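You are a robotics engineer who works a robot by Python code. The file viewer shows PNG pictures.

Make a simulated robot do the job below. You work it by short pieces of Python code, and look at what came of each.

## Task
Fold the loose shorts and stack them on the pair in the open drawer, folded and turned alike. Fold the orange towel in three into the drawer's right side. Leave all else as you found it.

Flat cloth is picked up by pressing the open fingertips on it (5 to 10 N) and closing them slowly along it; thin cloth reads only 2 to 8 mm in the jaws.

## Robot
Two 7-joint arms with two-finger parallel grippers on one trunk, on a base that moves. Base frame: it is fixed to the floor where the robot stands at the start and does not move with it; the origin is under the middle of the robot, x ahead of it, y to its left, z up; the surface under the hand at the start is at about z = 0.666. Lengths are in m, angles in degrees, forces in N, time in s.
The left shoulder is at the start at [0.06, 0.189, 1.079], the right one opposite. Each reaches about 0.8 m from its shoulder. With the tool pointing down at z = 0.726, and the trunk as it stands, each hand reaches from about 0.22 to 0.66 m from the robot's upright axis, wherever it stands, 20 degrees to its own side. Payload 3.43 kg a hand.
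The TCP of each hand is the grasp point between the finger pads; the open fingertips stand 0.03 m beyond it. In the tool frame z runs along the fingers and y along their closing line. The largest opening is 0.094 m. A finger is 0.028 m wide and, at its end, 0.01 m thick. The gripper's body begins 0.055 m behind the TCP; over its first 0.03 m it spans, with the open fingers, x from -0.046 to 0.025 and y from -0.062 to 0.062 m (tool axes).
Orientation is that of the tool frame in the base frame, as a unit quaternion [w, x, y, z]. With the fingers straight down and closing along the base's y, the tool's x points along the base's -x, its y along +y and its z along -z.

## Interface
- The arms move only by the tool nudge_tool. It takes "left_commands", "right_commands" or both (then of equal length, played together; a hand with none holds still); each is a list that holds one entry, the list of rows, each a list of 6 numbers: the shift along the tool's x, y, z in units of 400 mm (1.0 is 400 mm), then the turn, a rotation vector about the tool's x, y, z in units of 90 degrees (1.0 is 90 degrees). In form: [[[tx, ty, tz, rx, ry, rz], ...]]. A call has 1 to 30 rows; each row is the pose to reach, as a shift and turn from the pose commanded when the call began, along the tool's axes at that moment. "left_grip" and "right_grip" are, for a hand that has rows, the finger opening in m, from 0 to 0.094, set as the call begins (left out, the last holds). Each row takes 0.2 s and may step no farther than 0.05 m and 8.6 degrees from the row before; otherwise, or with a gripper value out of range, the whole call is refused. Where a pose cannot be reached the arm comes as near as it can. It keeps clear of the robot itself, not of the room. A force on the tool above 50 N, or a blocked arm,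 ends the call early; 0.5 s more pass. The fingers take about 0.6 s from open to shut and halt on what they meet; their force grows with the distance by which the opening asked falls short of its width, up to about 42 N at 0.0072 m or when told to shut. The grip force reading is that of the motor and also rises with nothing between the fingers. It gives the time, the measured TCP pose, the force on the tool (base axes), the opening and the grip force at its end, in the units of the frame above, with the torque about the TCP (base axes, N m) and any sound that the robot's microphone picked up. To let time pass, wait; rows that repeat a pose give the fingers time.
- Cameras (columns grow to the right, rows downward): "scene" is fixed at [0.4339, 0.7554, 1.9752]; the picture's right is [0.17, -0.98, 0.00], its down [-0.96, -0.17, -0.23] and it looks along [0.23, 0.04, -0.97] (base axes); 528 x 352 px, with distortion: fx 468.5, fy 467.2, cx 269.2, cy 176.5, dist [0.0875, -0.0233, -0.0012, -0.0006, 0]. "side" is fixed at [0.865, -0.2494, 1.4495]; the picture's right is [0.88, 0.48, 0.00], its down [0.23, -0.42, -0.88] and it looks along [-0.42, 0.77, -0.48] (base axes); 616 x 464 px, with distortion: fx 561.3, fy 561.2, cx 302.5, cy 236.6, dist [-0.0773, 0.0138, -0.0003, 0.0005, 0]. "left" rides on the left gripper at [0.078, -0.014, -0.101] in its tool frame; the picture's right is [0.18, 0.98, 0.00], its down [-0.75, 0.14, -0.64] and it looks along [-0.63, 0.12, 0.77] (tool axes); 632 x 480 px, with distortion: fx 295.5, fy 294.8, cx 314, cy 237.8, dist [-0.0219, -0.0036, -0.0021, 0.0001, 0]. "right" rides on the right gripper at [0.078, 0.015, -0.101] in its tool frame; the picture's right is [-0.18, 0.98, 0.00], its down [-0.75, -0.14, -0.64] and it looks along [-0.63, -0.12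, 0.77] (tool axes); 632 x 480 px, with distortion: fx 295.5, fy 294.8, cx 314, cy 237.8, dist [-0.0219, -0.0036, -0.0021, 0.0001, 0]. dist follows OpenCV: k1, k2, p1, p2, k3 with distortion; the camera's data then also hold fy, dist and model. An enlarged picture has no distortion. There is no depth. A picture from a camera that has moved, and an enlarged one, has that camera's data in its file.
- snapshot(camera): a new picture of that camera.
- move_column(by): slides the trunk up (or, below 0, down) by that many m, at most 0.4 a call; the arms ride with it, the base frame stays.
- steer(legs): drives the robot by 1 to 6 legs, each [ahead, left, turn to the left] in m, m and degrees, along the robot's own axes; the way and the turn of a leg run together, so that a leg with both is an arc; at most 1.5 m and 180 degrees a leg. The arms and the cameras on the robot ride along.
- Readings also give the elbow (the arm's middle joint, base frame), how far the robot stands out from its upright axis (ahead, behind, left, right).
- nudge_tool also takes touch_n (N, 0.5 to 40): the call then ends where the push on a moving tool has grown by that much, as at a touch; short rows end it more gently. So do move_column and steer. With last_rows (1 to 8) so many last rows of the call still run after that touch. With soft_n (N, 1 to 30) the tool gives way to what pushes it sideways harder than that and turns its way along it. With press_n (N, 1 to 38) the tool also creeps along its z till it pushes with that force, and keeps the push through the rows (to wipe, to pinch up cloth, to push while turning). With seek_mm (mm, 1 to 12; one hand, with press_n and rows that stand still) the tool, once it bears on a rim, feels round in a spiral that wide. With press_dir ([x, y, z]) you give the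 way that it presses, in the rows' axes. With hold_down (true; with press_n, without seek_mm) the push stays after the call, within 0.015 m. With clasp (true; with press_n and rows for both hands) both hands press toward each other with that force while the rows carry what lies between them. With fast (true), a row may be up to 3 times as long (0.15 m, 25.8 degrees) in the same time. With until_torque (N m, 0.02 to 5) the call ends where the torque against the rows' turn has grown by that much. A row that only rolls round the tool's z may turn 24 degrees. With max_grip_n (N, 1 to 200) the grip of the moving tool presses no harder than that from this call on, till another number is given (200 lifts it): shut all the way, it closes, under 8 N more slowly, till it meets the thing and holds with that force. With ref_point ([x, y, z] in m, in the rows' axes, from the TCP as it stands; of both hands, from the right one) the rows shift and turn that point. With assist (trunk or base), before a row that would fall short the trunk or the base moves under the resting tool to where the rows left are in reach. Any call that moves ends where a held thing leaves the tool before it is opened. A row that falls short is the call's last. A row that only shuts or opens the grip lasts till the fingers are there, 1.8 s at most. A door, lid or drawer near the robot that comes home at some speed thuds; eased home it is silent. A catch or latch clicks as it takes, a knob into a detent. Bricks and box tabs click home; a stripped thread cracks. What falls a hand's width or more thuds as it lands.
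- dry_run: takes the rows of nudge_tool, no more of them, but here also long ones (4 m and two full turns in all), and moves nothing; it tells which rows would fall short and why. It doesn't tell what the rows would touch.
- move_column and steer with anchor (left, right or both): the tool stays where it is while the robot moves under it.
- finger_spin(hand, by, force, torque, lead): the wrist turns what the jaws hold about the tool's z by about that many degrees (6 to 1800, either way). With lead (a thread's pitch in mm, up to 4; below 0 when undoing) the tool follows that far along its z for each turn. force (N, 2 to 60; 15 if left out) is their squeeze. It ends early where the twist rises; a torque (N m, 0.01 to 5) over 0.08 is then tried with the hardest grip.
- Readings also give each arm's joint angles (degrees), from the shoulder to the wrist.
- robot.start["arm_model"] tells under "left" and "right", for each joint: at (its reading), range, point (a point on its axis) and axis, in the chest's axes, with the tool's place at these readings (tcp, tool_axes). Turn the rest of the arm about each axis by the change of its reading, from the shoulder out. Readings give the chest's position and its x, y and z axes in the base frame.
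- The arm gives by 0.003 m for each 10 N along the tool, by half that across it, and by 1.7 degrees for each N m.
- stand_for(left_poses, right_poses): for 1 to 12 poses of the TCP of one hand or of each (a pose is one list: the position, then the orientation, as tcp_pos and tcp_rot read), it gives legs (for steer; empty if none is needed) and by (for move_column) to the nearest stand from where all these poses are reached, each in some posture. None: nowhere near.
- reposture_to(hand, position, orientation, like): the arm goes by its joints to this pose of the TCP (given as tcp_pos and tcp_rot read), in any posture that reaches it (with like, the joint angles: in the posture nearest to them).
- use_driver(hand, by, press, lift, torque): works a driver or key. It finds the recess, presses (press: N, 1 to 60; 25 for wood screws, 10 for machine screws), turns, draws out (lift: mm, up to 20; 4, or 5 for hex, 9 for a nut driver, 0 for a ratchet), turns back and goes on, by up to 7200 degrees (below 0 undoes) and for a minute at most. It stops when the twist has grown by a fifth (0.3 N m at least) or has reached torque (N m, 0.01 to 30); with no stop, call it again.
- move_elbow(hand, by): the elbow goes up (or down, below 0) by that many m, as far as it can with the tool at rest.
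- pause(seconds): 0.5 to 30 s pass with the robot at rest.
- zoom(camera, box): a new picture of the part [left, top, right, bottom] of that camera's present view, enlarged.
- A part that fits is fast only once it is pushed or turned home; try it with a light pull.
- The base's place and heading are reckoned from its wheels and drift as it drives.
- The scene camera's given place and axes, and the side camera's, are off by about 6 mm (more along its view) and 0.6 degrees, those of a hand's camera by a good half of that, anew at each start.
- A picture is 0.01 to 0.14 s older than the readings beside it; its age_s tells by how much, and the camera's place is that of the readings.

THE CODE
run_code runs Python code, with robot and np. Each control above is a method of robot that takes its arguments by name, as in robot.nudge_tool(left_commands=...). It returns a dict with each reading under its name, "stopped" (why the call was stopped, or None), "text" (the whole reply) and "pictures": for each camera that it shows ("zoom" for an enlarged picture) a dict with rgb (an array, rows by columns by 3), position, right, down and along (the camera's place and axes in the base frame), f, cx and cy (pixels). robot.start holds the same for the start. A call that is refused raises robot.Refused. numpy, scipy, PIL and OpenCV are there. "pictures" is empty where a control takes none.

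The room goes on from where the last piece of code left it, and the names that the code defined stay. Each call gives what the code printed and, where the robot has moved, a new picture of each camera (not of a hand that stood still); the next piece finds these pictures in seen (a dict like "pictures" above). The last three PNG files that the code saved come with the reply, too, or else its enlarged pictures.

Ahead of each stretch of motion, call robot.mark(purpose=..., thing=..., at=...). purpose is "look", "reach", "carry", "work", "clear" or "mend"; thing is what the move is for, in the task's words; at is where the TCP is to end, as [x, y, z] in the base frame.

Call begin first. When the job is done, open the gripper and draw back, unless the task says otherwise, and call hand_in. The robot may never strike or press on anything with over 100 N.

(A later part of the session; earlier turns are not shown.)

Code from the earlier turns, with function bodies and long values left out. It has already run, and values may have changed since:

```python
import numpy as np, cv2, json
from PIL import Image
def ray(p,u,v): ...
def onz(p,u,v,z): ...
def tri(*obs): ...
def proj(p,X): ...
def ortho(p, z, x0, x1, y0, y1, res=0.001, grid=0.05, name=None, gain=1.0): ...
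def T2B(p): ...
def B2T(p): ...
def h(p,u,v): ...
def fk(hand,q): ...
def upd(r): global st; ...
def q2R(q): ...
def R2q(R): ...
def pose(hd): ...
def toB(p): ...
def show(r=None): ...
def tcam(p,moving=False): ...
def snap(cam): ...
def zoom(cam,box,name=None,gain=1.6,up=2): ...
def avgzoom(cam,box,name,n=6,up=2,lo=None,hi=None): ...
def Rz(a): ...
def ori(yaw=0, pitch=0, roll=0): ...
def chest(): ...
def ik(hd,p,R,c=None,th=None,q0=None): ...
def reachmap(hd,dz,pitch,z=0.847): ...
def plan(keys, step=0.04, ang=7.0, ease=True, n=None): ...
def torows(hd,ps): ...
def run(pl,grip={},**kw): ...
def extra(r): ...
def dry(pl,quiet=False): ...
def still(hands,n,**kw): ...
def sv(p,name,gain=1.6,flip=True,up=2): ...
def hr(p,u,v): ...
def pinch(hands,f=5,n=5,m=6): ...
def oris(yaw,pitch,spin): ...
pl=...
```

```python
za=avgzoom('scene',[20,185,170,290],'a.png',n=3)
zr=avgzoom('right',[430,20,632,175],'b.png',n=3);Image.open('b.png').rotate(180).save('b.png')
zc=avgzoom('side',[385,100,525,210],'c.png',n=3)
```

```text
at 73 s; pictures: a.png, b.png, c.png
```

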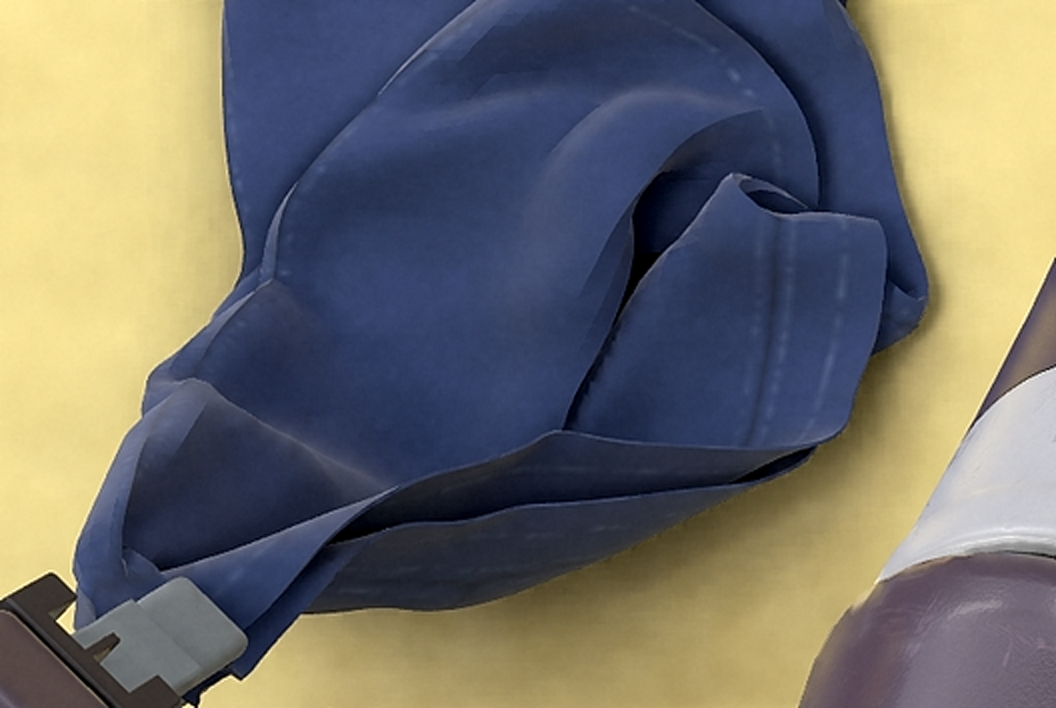

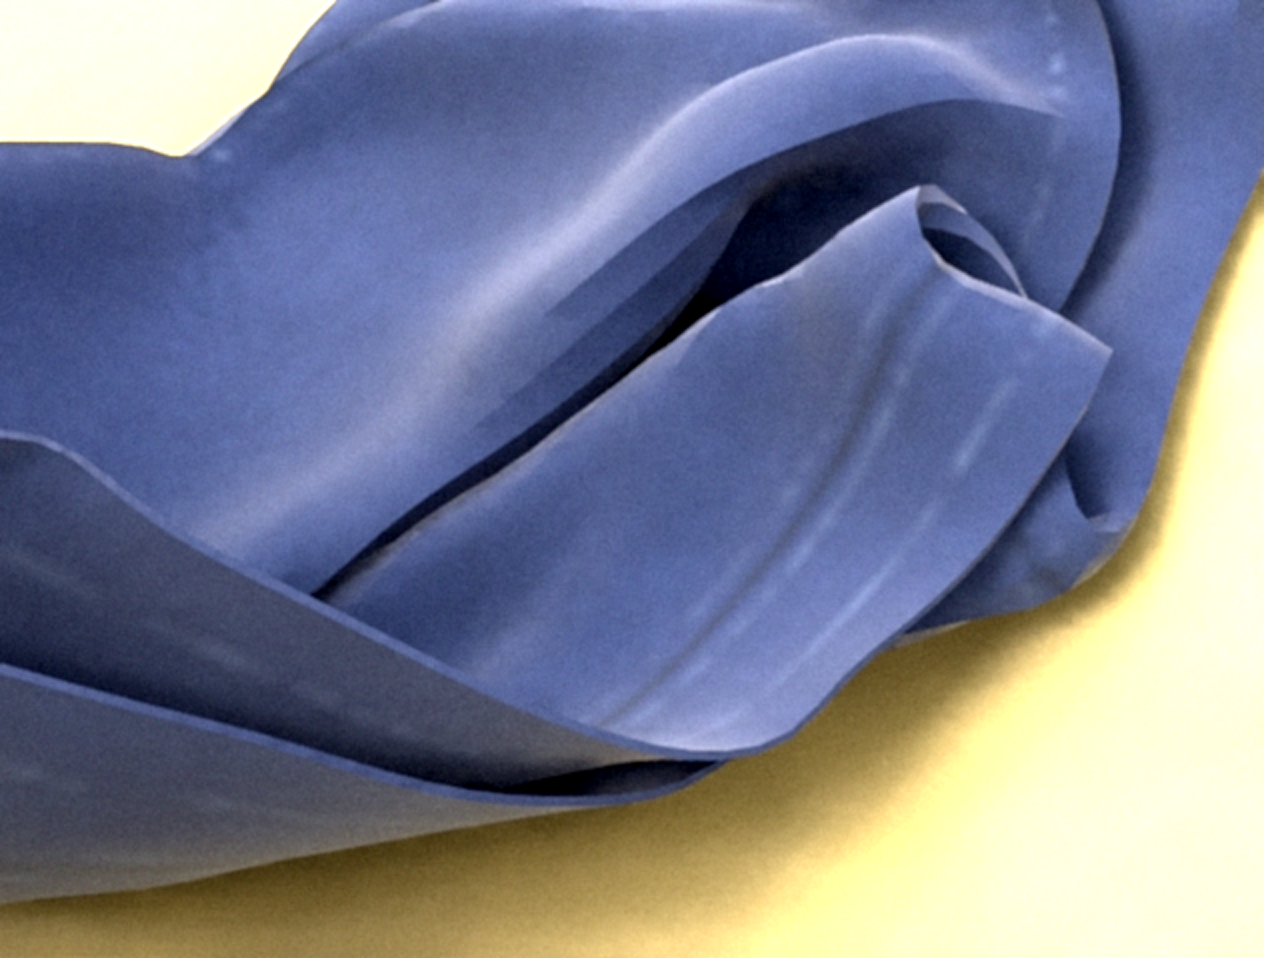

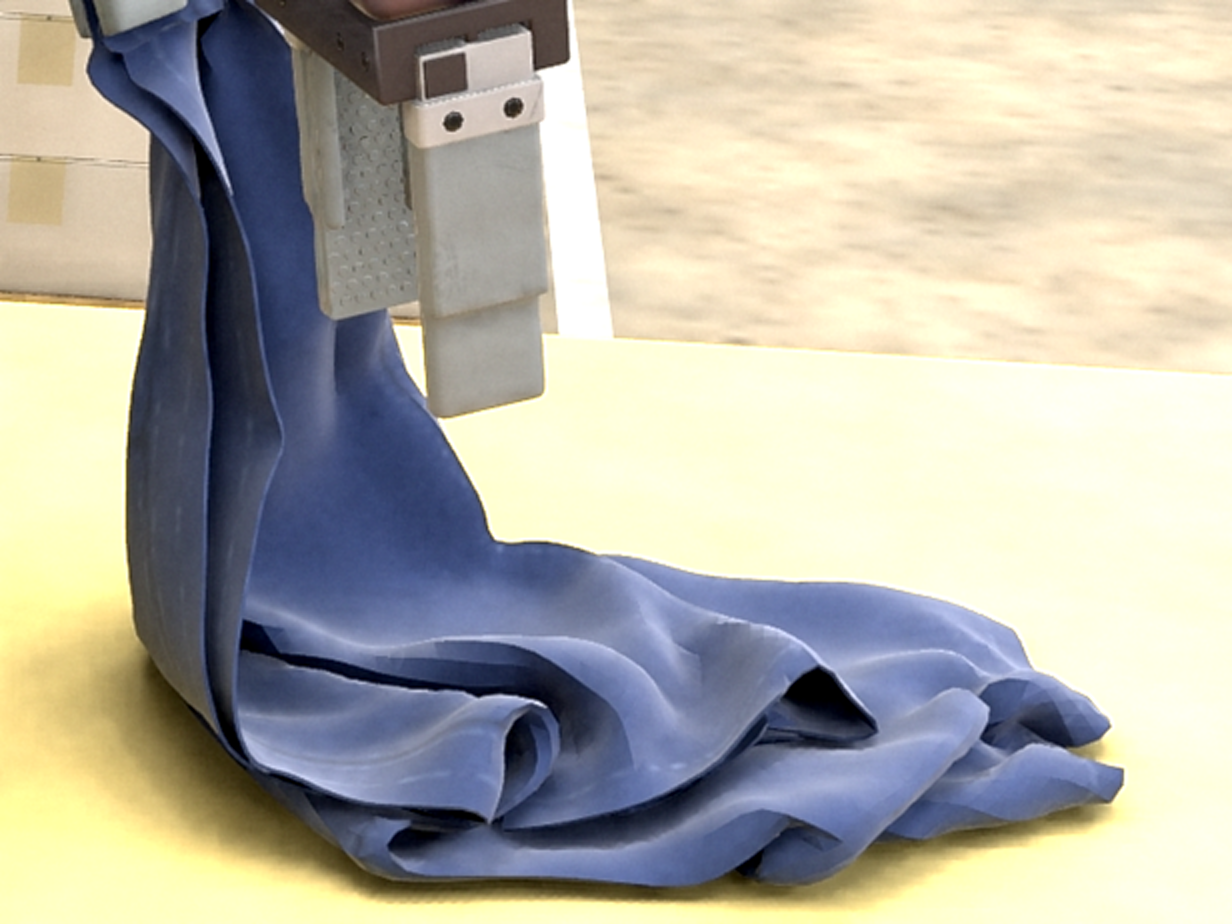

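```python
print('corner',tri(h(za,882,224),hr(zr,1110,350)),tri(h(za,882,224),h(zc,493,820)))
print('loop top',tri(h(za,735,175),hr(zr,922,187)),tri(h(za,735,175),h(zc,535,702)))
print('seam/side',tri(h(za,775,213),hr(zr,945,268)))
print('lower tip',tri(h(za,925,300),hr(zr,1122,530)))
print('band bend',tri(h(za,840,432),hr(zr,770,748)))
print('hem2 meets',tri(h(za,765,112),hr(zr,1060,117)))
print('band split',tri(h(za,812,458),hr(zr,722,763)))
for uv in [(882,224),(880,300),(850,410),(790,300),(700,300),(640,290),(860,170)]: print(uv,onz(*h(za,*uv),0.842))
```

```text
corner (array([0.8399, 0.8546, 0.856 ]), [0.0001, 0.0001]) (array([0.8447, 0.8578, 0.8423]), [0.0022, 0.0022])
loop top (array([0.8609, 0.902 , 0.869 ]), [0.0008, 0.0008]) (array([0.8602, 0.9026, 0.865 ]), [0.0021, 0.0021])
seam/side (array([0.8466, 0.8895, 0.8656]), [0.0003, 0.0003])
lower tip (array([0.8143, 0.8447, 0.839 ]), [0.0007, 0.0007])
band bend (array([0.7688, 0.8737, 0.8571]), [0.0002, 0.0002])
hem2 meets (array([0.8857, 0.8926, 0.8573]), [0.0005, 0.0005])
band split (array([0.7644, 0.8853, 0.8501]), [0.0029, 0.0029])
(882, 224) [0.8425 0.8578 0.842 ]
(880, 300) [0.8153 0.8603 0.842 ]
(850, 410) [0.7776 0.8735 0.842 ]
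(790, 300) [0.8193 0.8922 0.842 ]
(700, 300) [0.8234 0.9241 0.842 ]
(640, 290) [0.8297 0.9452 0.842 ]
(860, 170) [0.8631 0.8643 0.842 ]
at 73 s; pictures: none, as the robot has not moved
```

```python
g=np.array([0.823,0.870,0.870])
pl=plan({'right':[(0.7,g+[0,-0.025,0.08],ori(72,0)),(1,g,ori(84,0))]},step=0.03,ang=7.5)
if dry(pl):
    robot.mark(purpose='reach',thing='waistband of the loose shorts',at=toB(g))
    r=run(pl,{'right':0.066});show();extra(r)
    sv(snap('right'),'a.png')
    zc=avgzoom('side',[395,130,505,210],'c.png',n=2)
```

```text
13 rows: every row is in reach
t 75.6 stopped None
left [0.7028 1.0216 1.0691] z [ 0.35 -0.15 -0.93] y [ 0.53 -0.78  0.33] F [ 0.4 -0.1 -0.9] w 0.0042 gf 41.9 q [-24.2, -7.8, 23.2, 137.9, -2.4, 4.3, -118.0]
right [0.8222 0.8705 0.8694] z [-0. -0. -1.] y [-0.99  0.1   0.  ] F [ 0.1 -0.3  0. ] w 0.0656 gf 0.0 q [-16.3, 49.7, 15.3, 97.3, -0.8, 17.9, -66.6]
robot [0.3818 0.9444] 0.3000000000000007 chest z 1.184 out [0.49, 0.26, 0.28, 0.27]
  > right joints allow a turn about the tool's z of: [240.0, -100.0]
at 76 s; pictures: scene, right, side, a.png, c.png
```

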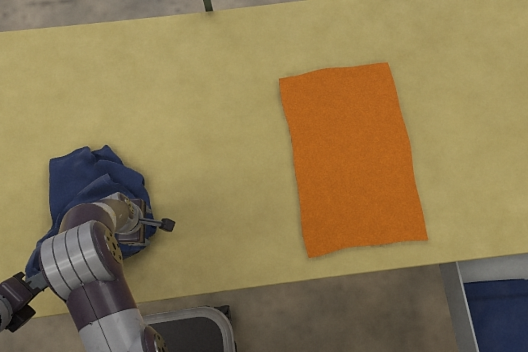

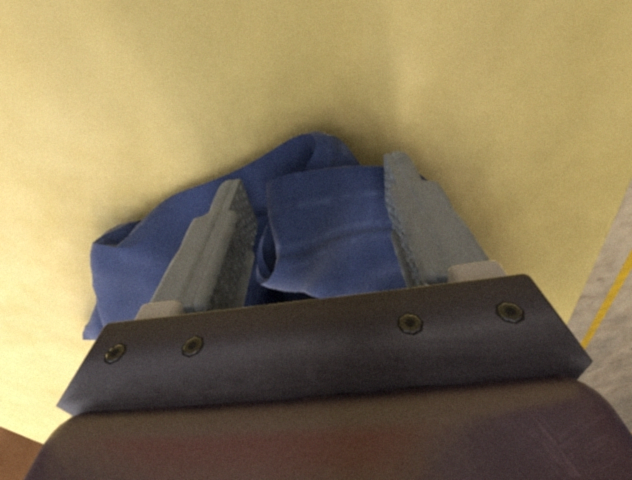

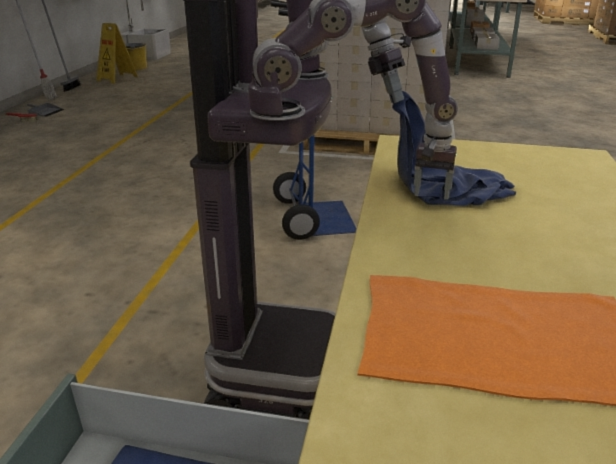

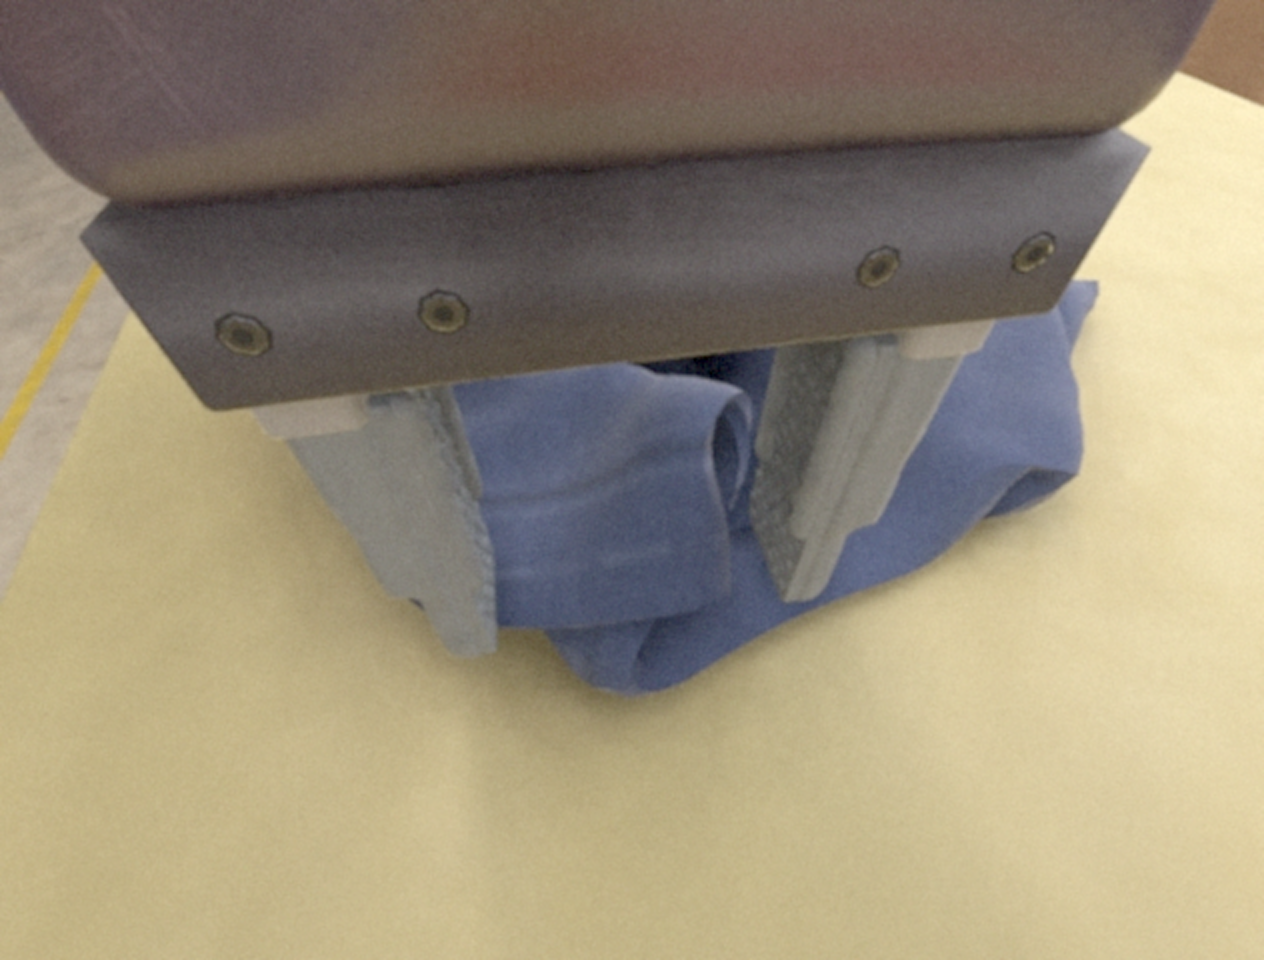

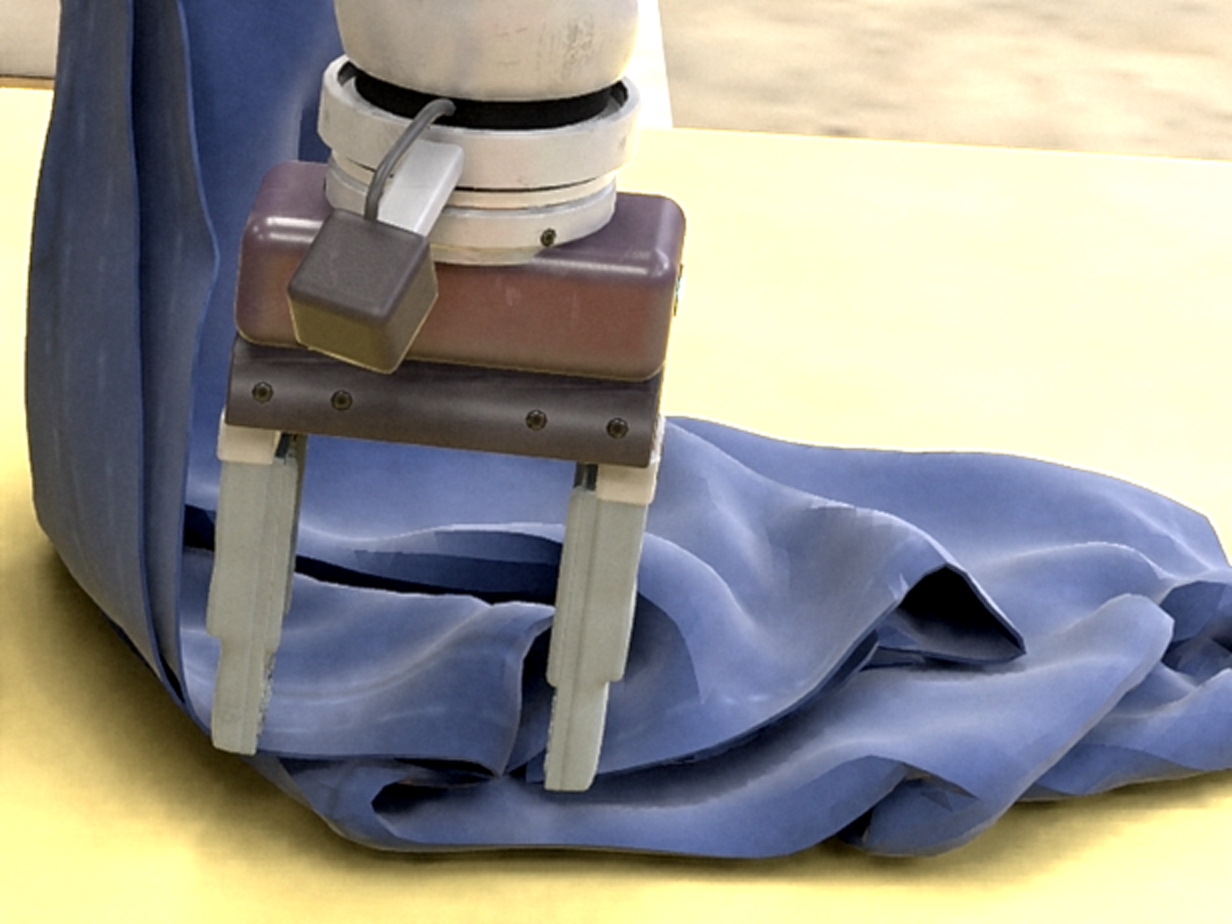

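```python
p,R=pose('right')
pl={'right':[(p+[0,0.001,-0.005],R)]*7}
r=run(pl,{'right':0.0},max_grip_n=40);show();extra(r)
sv(snap('right'),'a.png')
zc=avgzoom('side',[395,130,505,210],'c.png',n=2)
```

```text
t 77.1 stopped None
left [0.7026 1.0215 1.0691] z [ 0.35 -0.15 -0.93] y [ 0.53 -0.78  0.33] F [ 0.3 -0.2 -1. ] w 0.0042 gf 42.2 q [-24.2, -7.8, 23.2, 137.9, -2.4, 4.3, -118.0]
right [0.8214 0.8717 0.8646] z [-0.01  0.   -1.  ] y [-1.    0.1   0.01] F [ 0.1 -0.1  0.9] w 0.0038 gf 14.1 q [-16.3, 50.4, 15.4, 96.8, 0.4, 17.6, -68.1]
robot [0.3818 0.9444] 0.3000000000000007 chest z 1.1839 out [0.49, 0.26, 0.28, 0.27]
  > right joints allow a turn about the tool's z of: [240.0, -100.0]
at 77 s; pictures: scene, right, side, a.png, c.png
```

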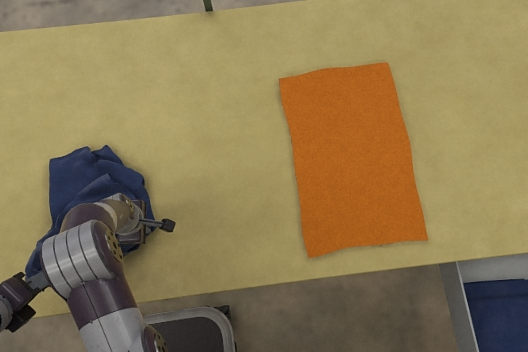

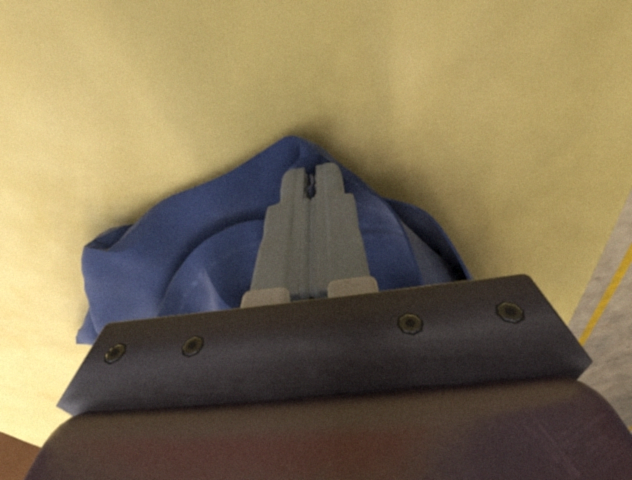

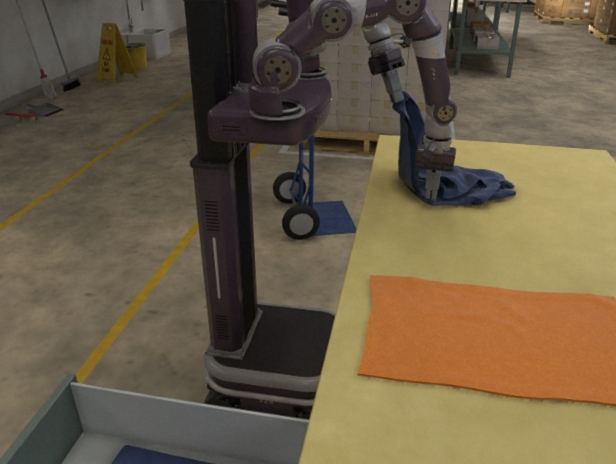

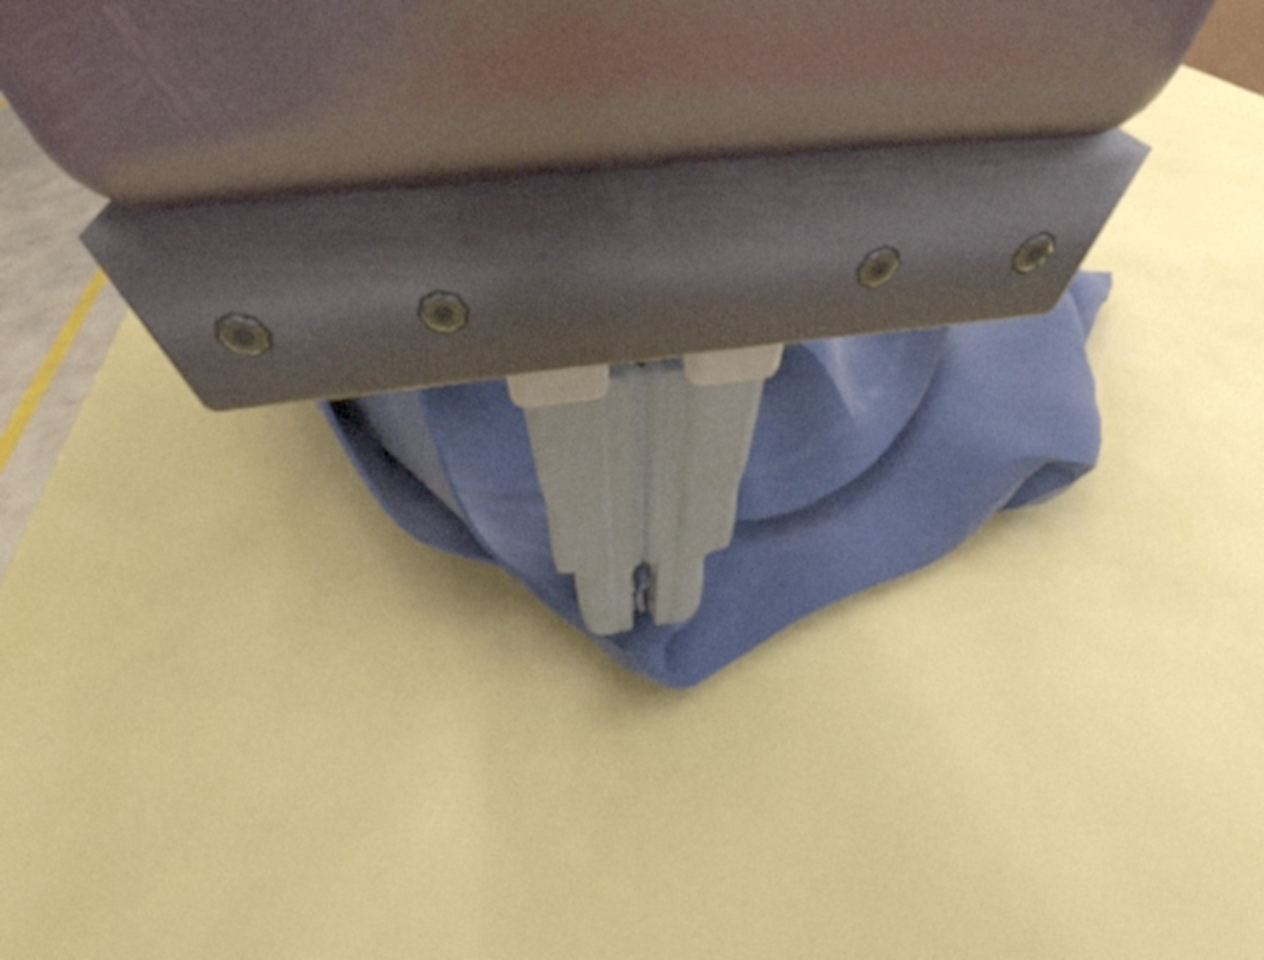

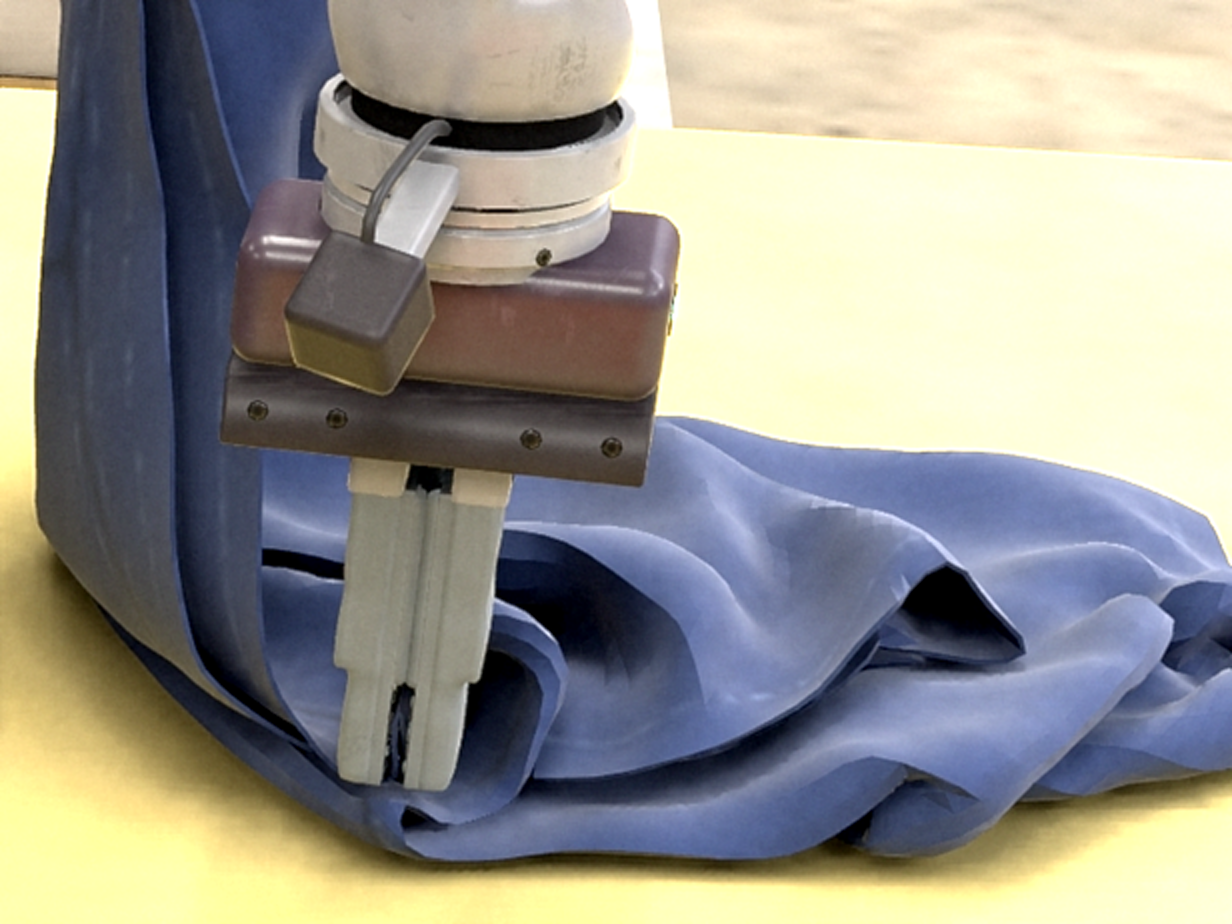

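```python
pl=plan({'right':[(0.25,[0.825,0.85,0.99],ori(65,5)),(0.6,[0.86,0.78,1.2],ori(30,25)),(1,[0.90,0.745,1.41],ori(5,52))],
         'left':[(0.25,[0.74,1.03,1.10],oris(-22,24,92)),(0.6,[0.82,1.05,1.23],oris(-15,36,45)),(1,[0.90,1.055,1.41],oris(-8,54,0))]},step=0.04,ang=7.8)
if dry(pl):
    robot.mark(purpose='work',thing='loose shorts',at=toB([0.90,0.745,1.41]))
    r=run(pl);show();extra(r)
```

```text
25 rows: every row is in reach
t 82.7 stopped None
left [0.9021 1.0532 1.4092] z [ 0.8  -0.13 -0.59] y [ 0.15  0.99 -0.01] F [  0.4 -10.   -1.1] w 0.004 gf 41.9 q [-11.1, 1.6, -4.8, 94.7, -2.2, 34.6, 3.7]
right [0.8981 0.747  1.4103] z [ 0.79  0.08 -0.61] y [-0.1  1.   0. ] F [ 0.1  9.4 -2.3] w 0.004 gf 14.8 q [5.7, 1.4, -7.0, 96.1, 14.1, 38.7, -17.6]
robot [0.3818 0.9444] 0.3000000000000007 chest z 1.184 out [0.55, 0.26, 0.26, 0.26]
  > left joints allow a turn about the tool's z of: [170.0, -160.0]
  > right joints allow a turn about the tool's z of: [190.0, -150.0]
at 83 s; pictures: scene, right, left, side
```

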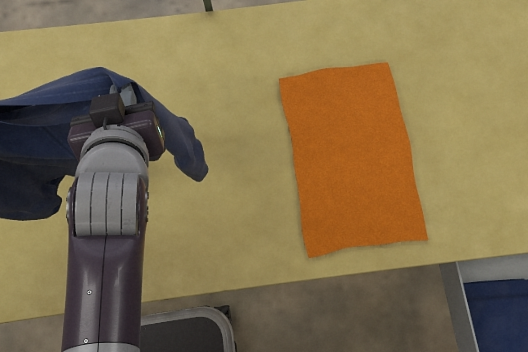

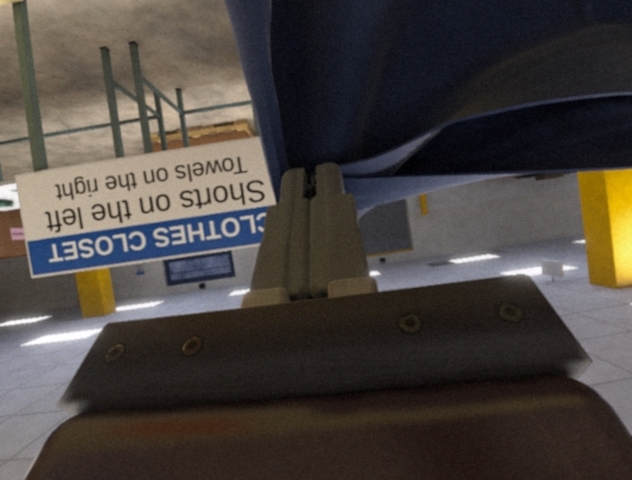

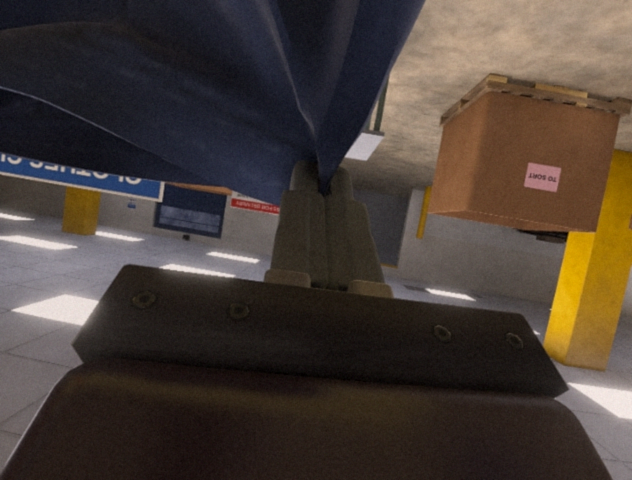

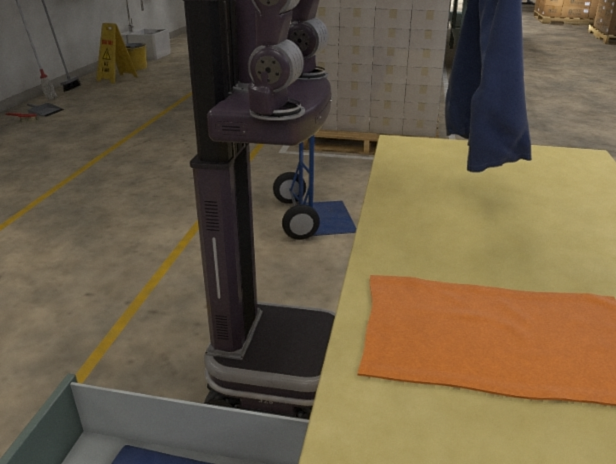

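```python
za=avgzoom('side',[400,0,620-4,180],'a.png',n=2)
zc=avgzoom('scene',[0,55,240,230],'b.png',n=2)
a=snap('left');b=snap('right')
im=np.concatenate([a['rgb'][::-1,::-1][200:],b['rgb'][::-1,::-1][200:]],1)
Image.fromarray(np.clip(255*(im/255.)**(1/2.2),0,255).astype(np.uint8)).save('c.png')
```

```text
at 86 s; pictures: a.png, b.png, c.png
```

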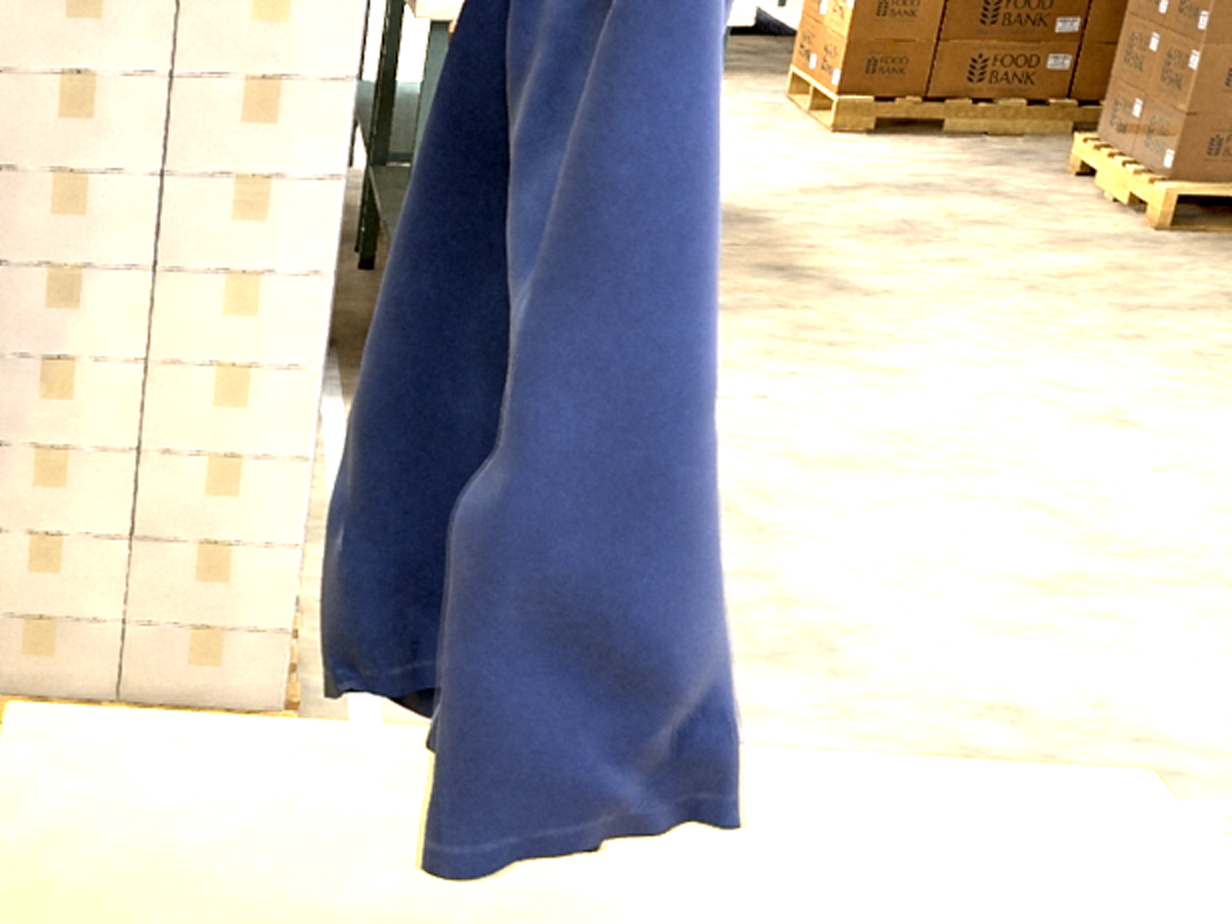

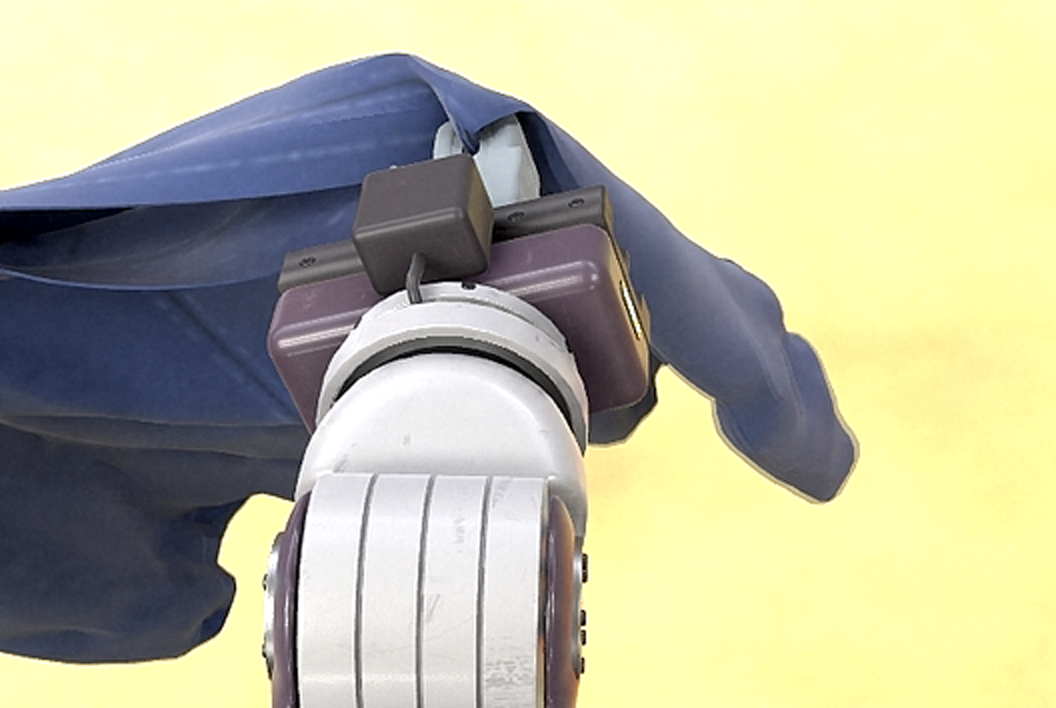

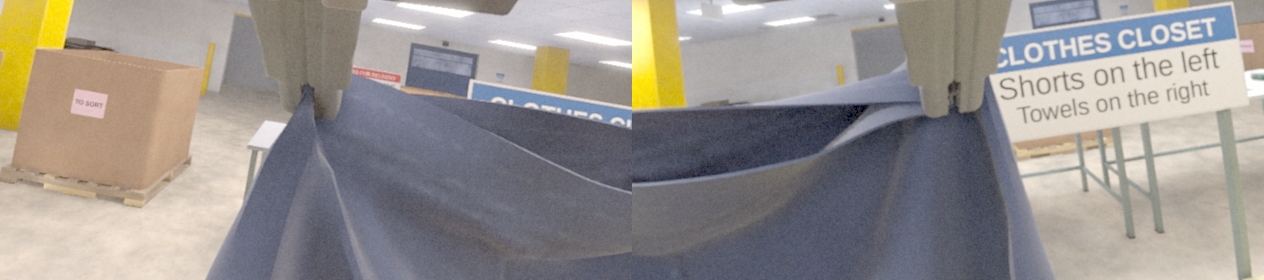

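```python
def tip(p,R): return np.array(p)-0.03*R[:,2]   # TCP for a given fingertip place
vc=0.885;hw=0.147
keysL=[];keysR=[]
for f,u,z,pt in [(0.16,0.80,1.385,46),(0.32,0.69,1.33,36),(0.5,0.73,1.19,24),(0.75,0.92,0.99,28),(1,1.09,0.885,40)]:
    RL=ori(-5,pt);RR=ori(3,pt)
    keysL.append((f,tip([u,vc+hw,z],RL),RL));keysR.append((f,tip([u,vc-hw,z],RR),RR))
pl=plan({'left':keysL,'right':keysR},step=0.048)
if dry(pl):
    robot.mark(purpose='work',thing='loose shorts',at=toB(keysL[-1][1]))
    r=run(pl);show();extra(r)
```

```text
32 rows: left hand would fall short: row 9, 10, 11, 12 (row 9: joint 2, 6 at its end (1 is at the shoulder); short by 0.057 m and 4.0 degrees; another posture of the arm reaches the last pose; with assist the robot looks for a place from which the rows are in reach)
right hand would fall short: row 9, 10, 11, 12 (row 9: joint 2, 6 at its end (1 is at the shoulder); short by 0.04 m and 3.0 degrees; another posture of the arm reaches the last pose; with assist the robot looks for a place from which the rows are in reach)
at 88 s; pictures: scene, side
```

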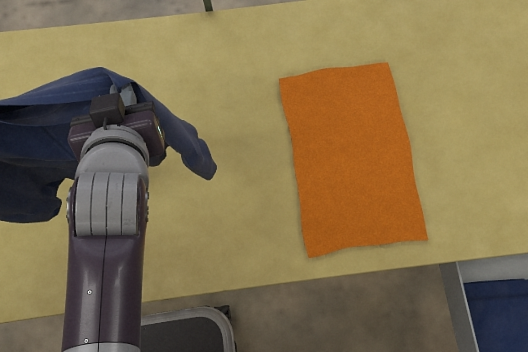

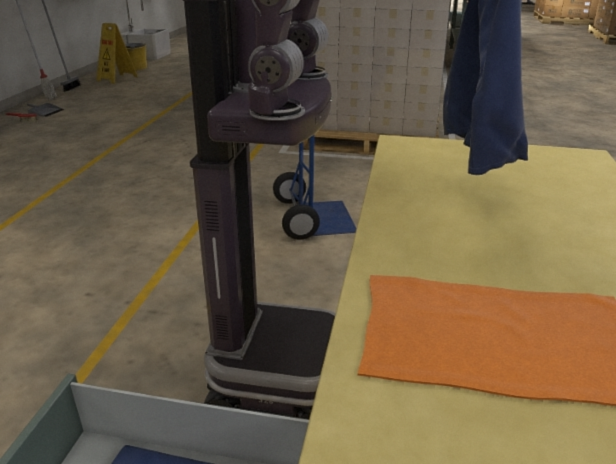

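```python
robot.mark(purpose='work',thing='loose shorts',at=toB([0.60,1.0,1.41]))
r=upd(robot.steer(legs=[[-0.29,-0.05,0]]));show();extra(r)
keysL=[];keysR=[]
for f,u,z,pt in [(0.2,0.585,1.33,44),(0.55,0.585,1.08,26),(0.8,0.66,0.93,26),(1,0.78,0.885,36)]:
    RL=ori(-4,pt);RR=ori(4,pt)
    keysL.append((f,tip([u,vc+hw,z],RL),RL));keysR.append((f,tip([u,vc-hw,z],RR),RR))
pl=plan({'left':keysL,'right':keysR},step=0.04)
if dry(pl):
    r=run(pl);show();extra(r)
```

```text
t 91.0 stopped None
left [0.6127 1.0017 1.4106] z [ 0.8  -0.13 -0.59] y [ 0.15  0.99 -0.01] F [  0.4 -10.1  -0.9] w 0.004 gf 41.7 q [-11.1, 1.5, -4.7, 94.8, -2.3, 34.3, 3.8]
right [0.609  0.6949 1.4108] z [ 0.79  0.08 -0.61] y [-0.1  1.   0. ] F [ 0.1  9.2 -2.2] w 0.004 gf 15.1 q [5.7, 1.4, -7.0, 96.1, 14.1, 38.6, -17.8]
robot [0.0959 0.8941] 0.3000000000000007 chest z 1.1841 out [0.55, 0.26, 0.26, 0.26]
25 rows: every row is in reach
t 96.9 stopped None
left [0.7628 1.0324 0.9086] z [ 0.58 -0.04 -0.81] y [0.07 1.   0.  ] F [-0.5 -1.9 -0.8] w 0.004 gf 42.0 q [-5.4, 58.2, 18.8, 65.5, -19.9, 1.5, 20.6]
right [0.7625 0.7388 0.9089] z [ 0.59  0.04 -0.81] y [-0.07  1.   -0.  ] F [-0.9  1.4 -1. ] w 0.0036 gf 13.7 q [-2.5, 63.8, 5.0, 76.7, -14.0, -1.6, 13.0]
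robot [0.096  0.8941] 0.3000000000000007 chest z 1.184 out [0.7, 0.26, 0.26, 0.26]
  > left joints allow a turn about the tool's z of: [330.0, -170.0]
  > right joints allow a turn about the tool's z of: [170.0, -330.0]
at 97 s; pictures: scene, right, left, side
```

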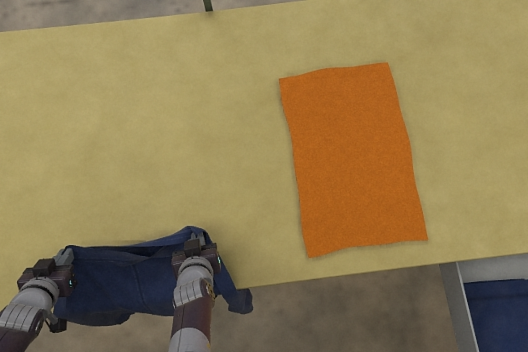

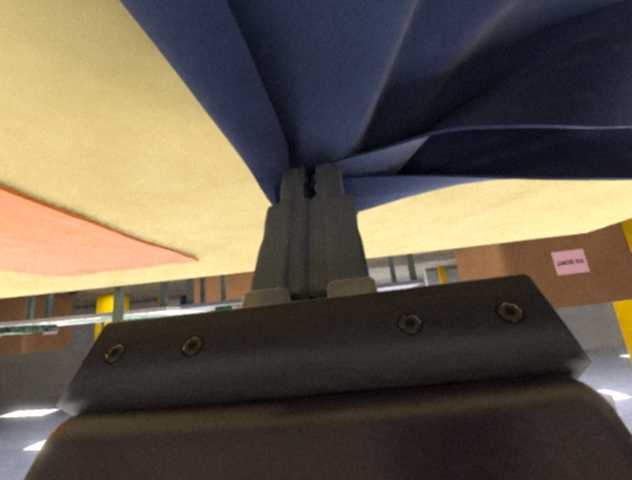

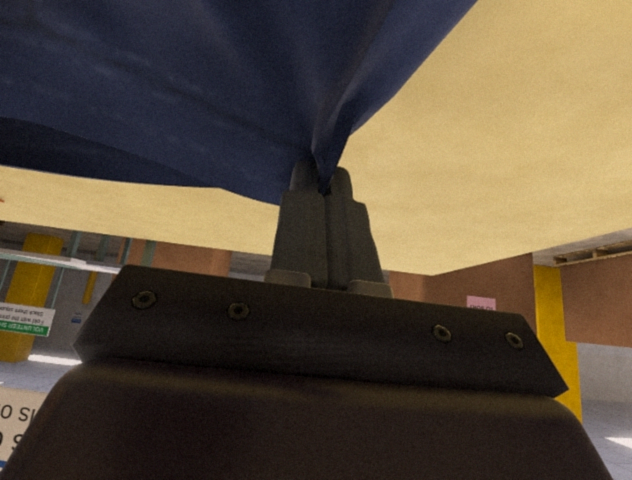

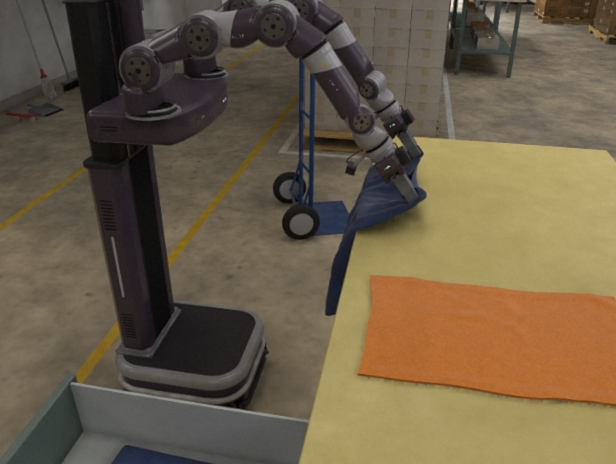

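```python
robot.mark(purpose='work',thing='loose shorts',at=toB([1.18,1.03,0.909]))
r=upd(robot.steer(legs=[[0.42,0,0]]));show();extra(r)
za=avgzoom('side',[380,120,616,297],'a.png',n=2)
```

```text
t 100.3 stopped None
left [1.1802 1.0378 0.9077] z [ 0.58 -0.04 -0.81] y [0.07 1.   0.  ] F [-0.1 -2.  -0.6] w 0.004 gf 42.0 q [-5.4, 58.2, 18.9, 65.4, -20.0, 1.6, 20.6]
right [1.1797 0.7438 0.9078] z [ 0.59  0.04 -0.81] y [-0.07  1.   -0.  ] F [-0.2  1.1 -0.8] w 0.0036 gf 12.8 q [-2.5, 64.3, 3.9, 77.5, -15.0, -1.9, 14.0]
robot [0.5115 0.8971] 0.3999999999999986 chest z 1.184 out [0.7, 0.26, 0.26, 0.26]
at 100 s; pictures: scene, right, left, side, a.png
```

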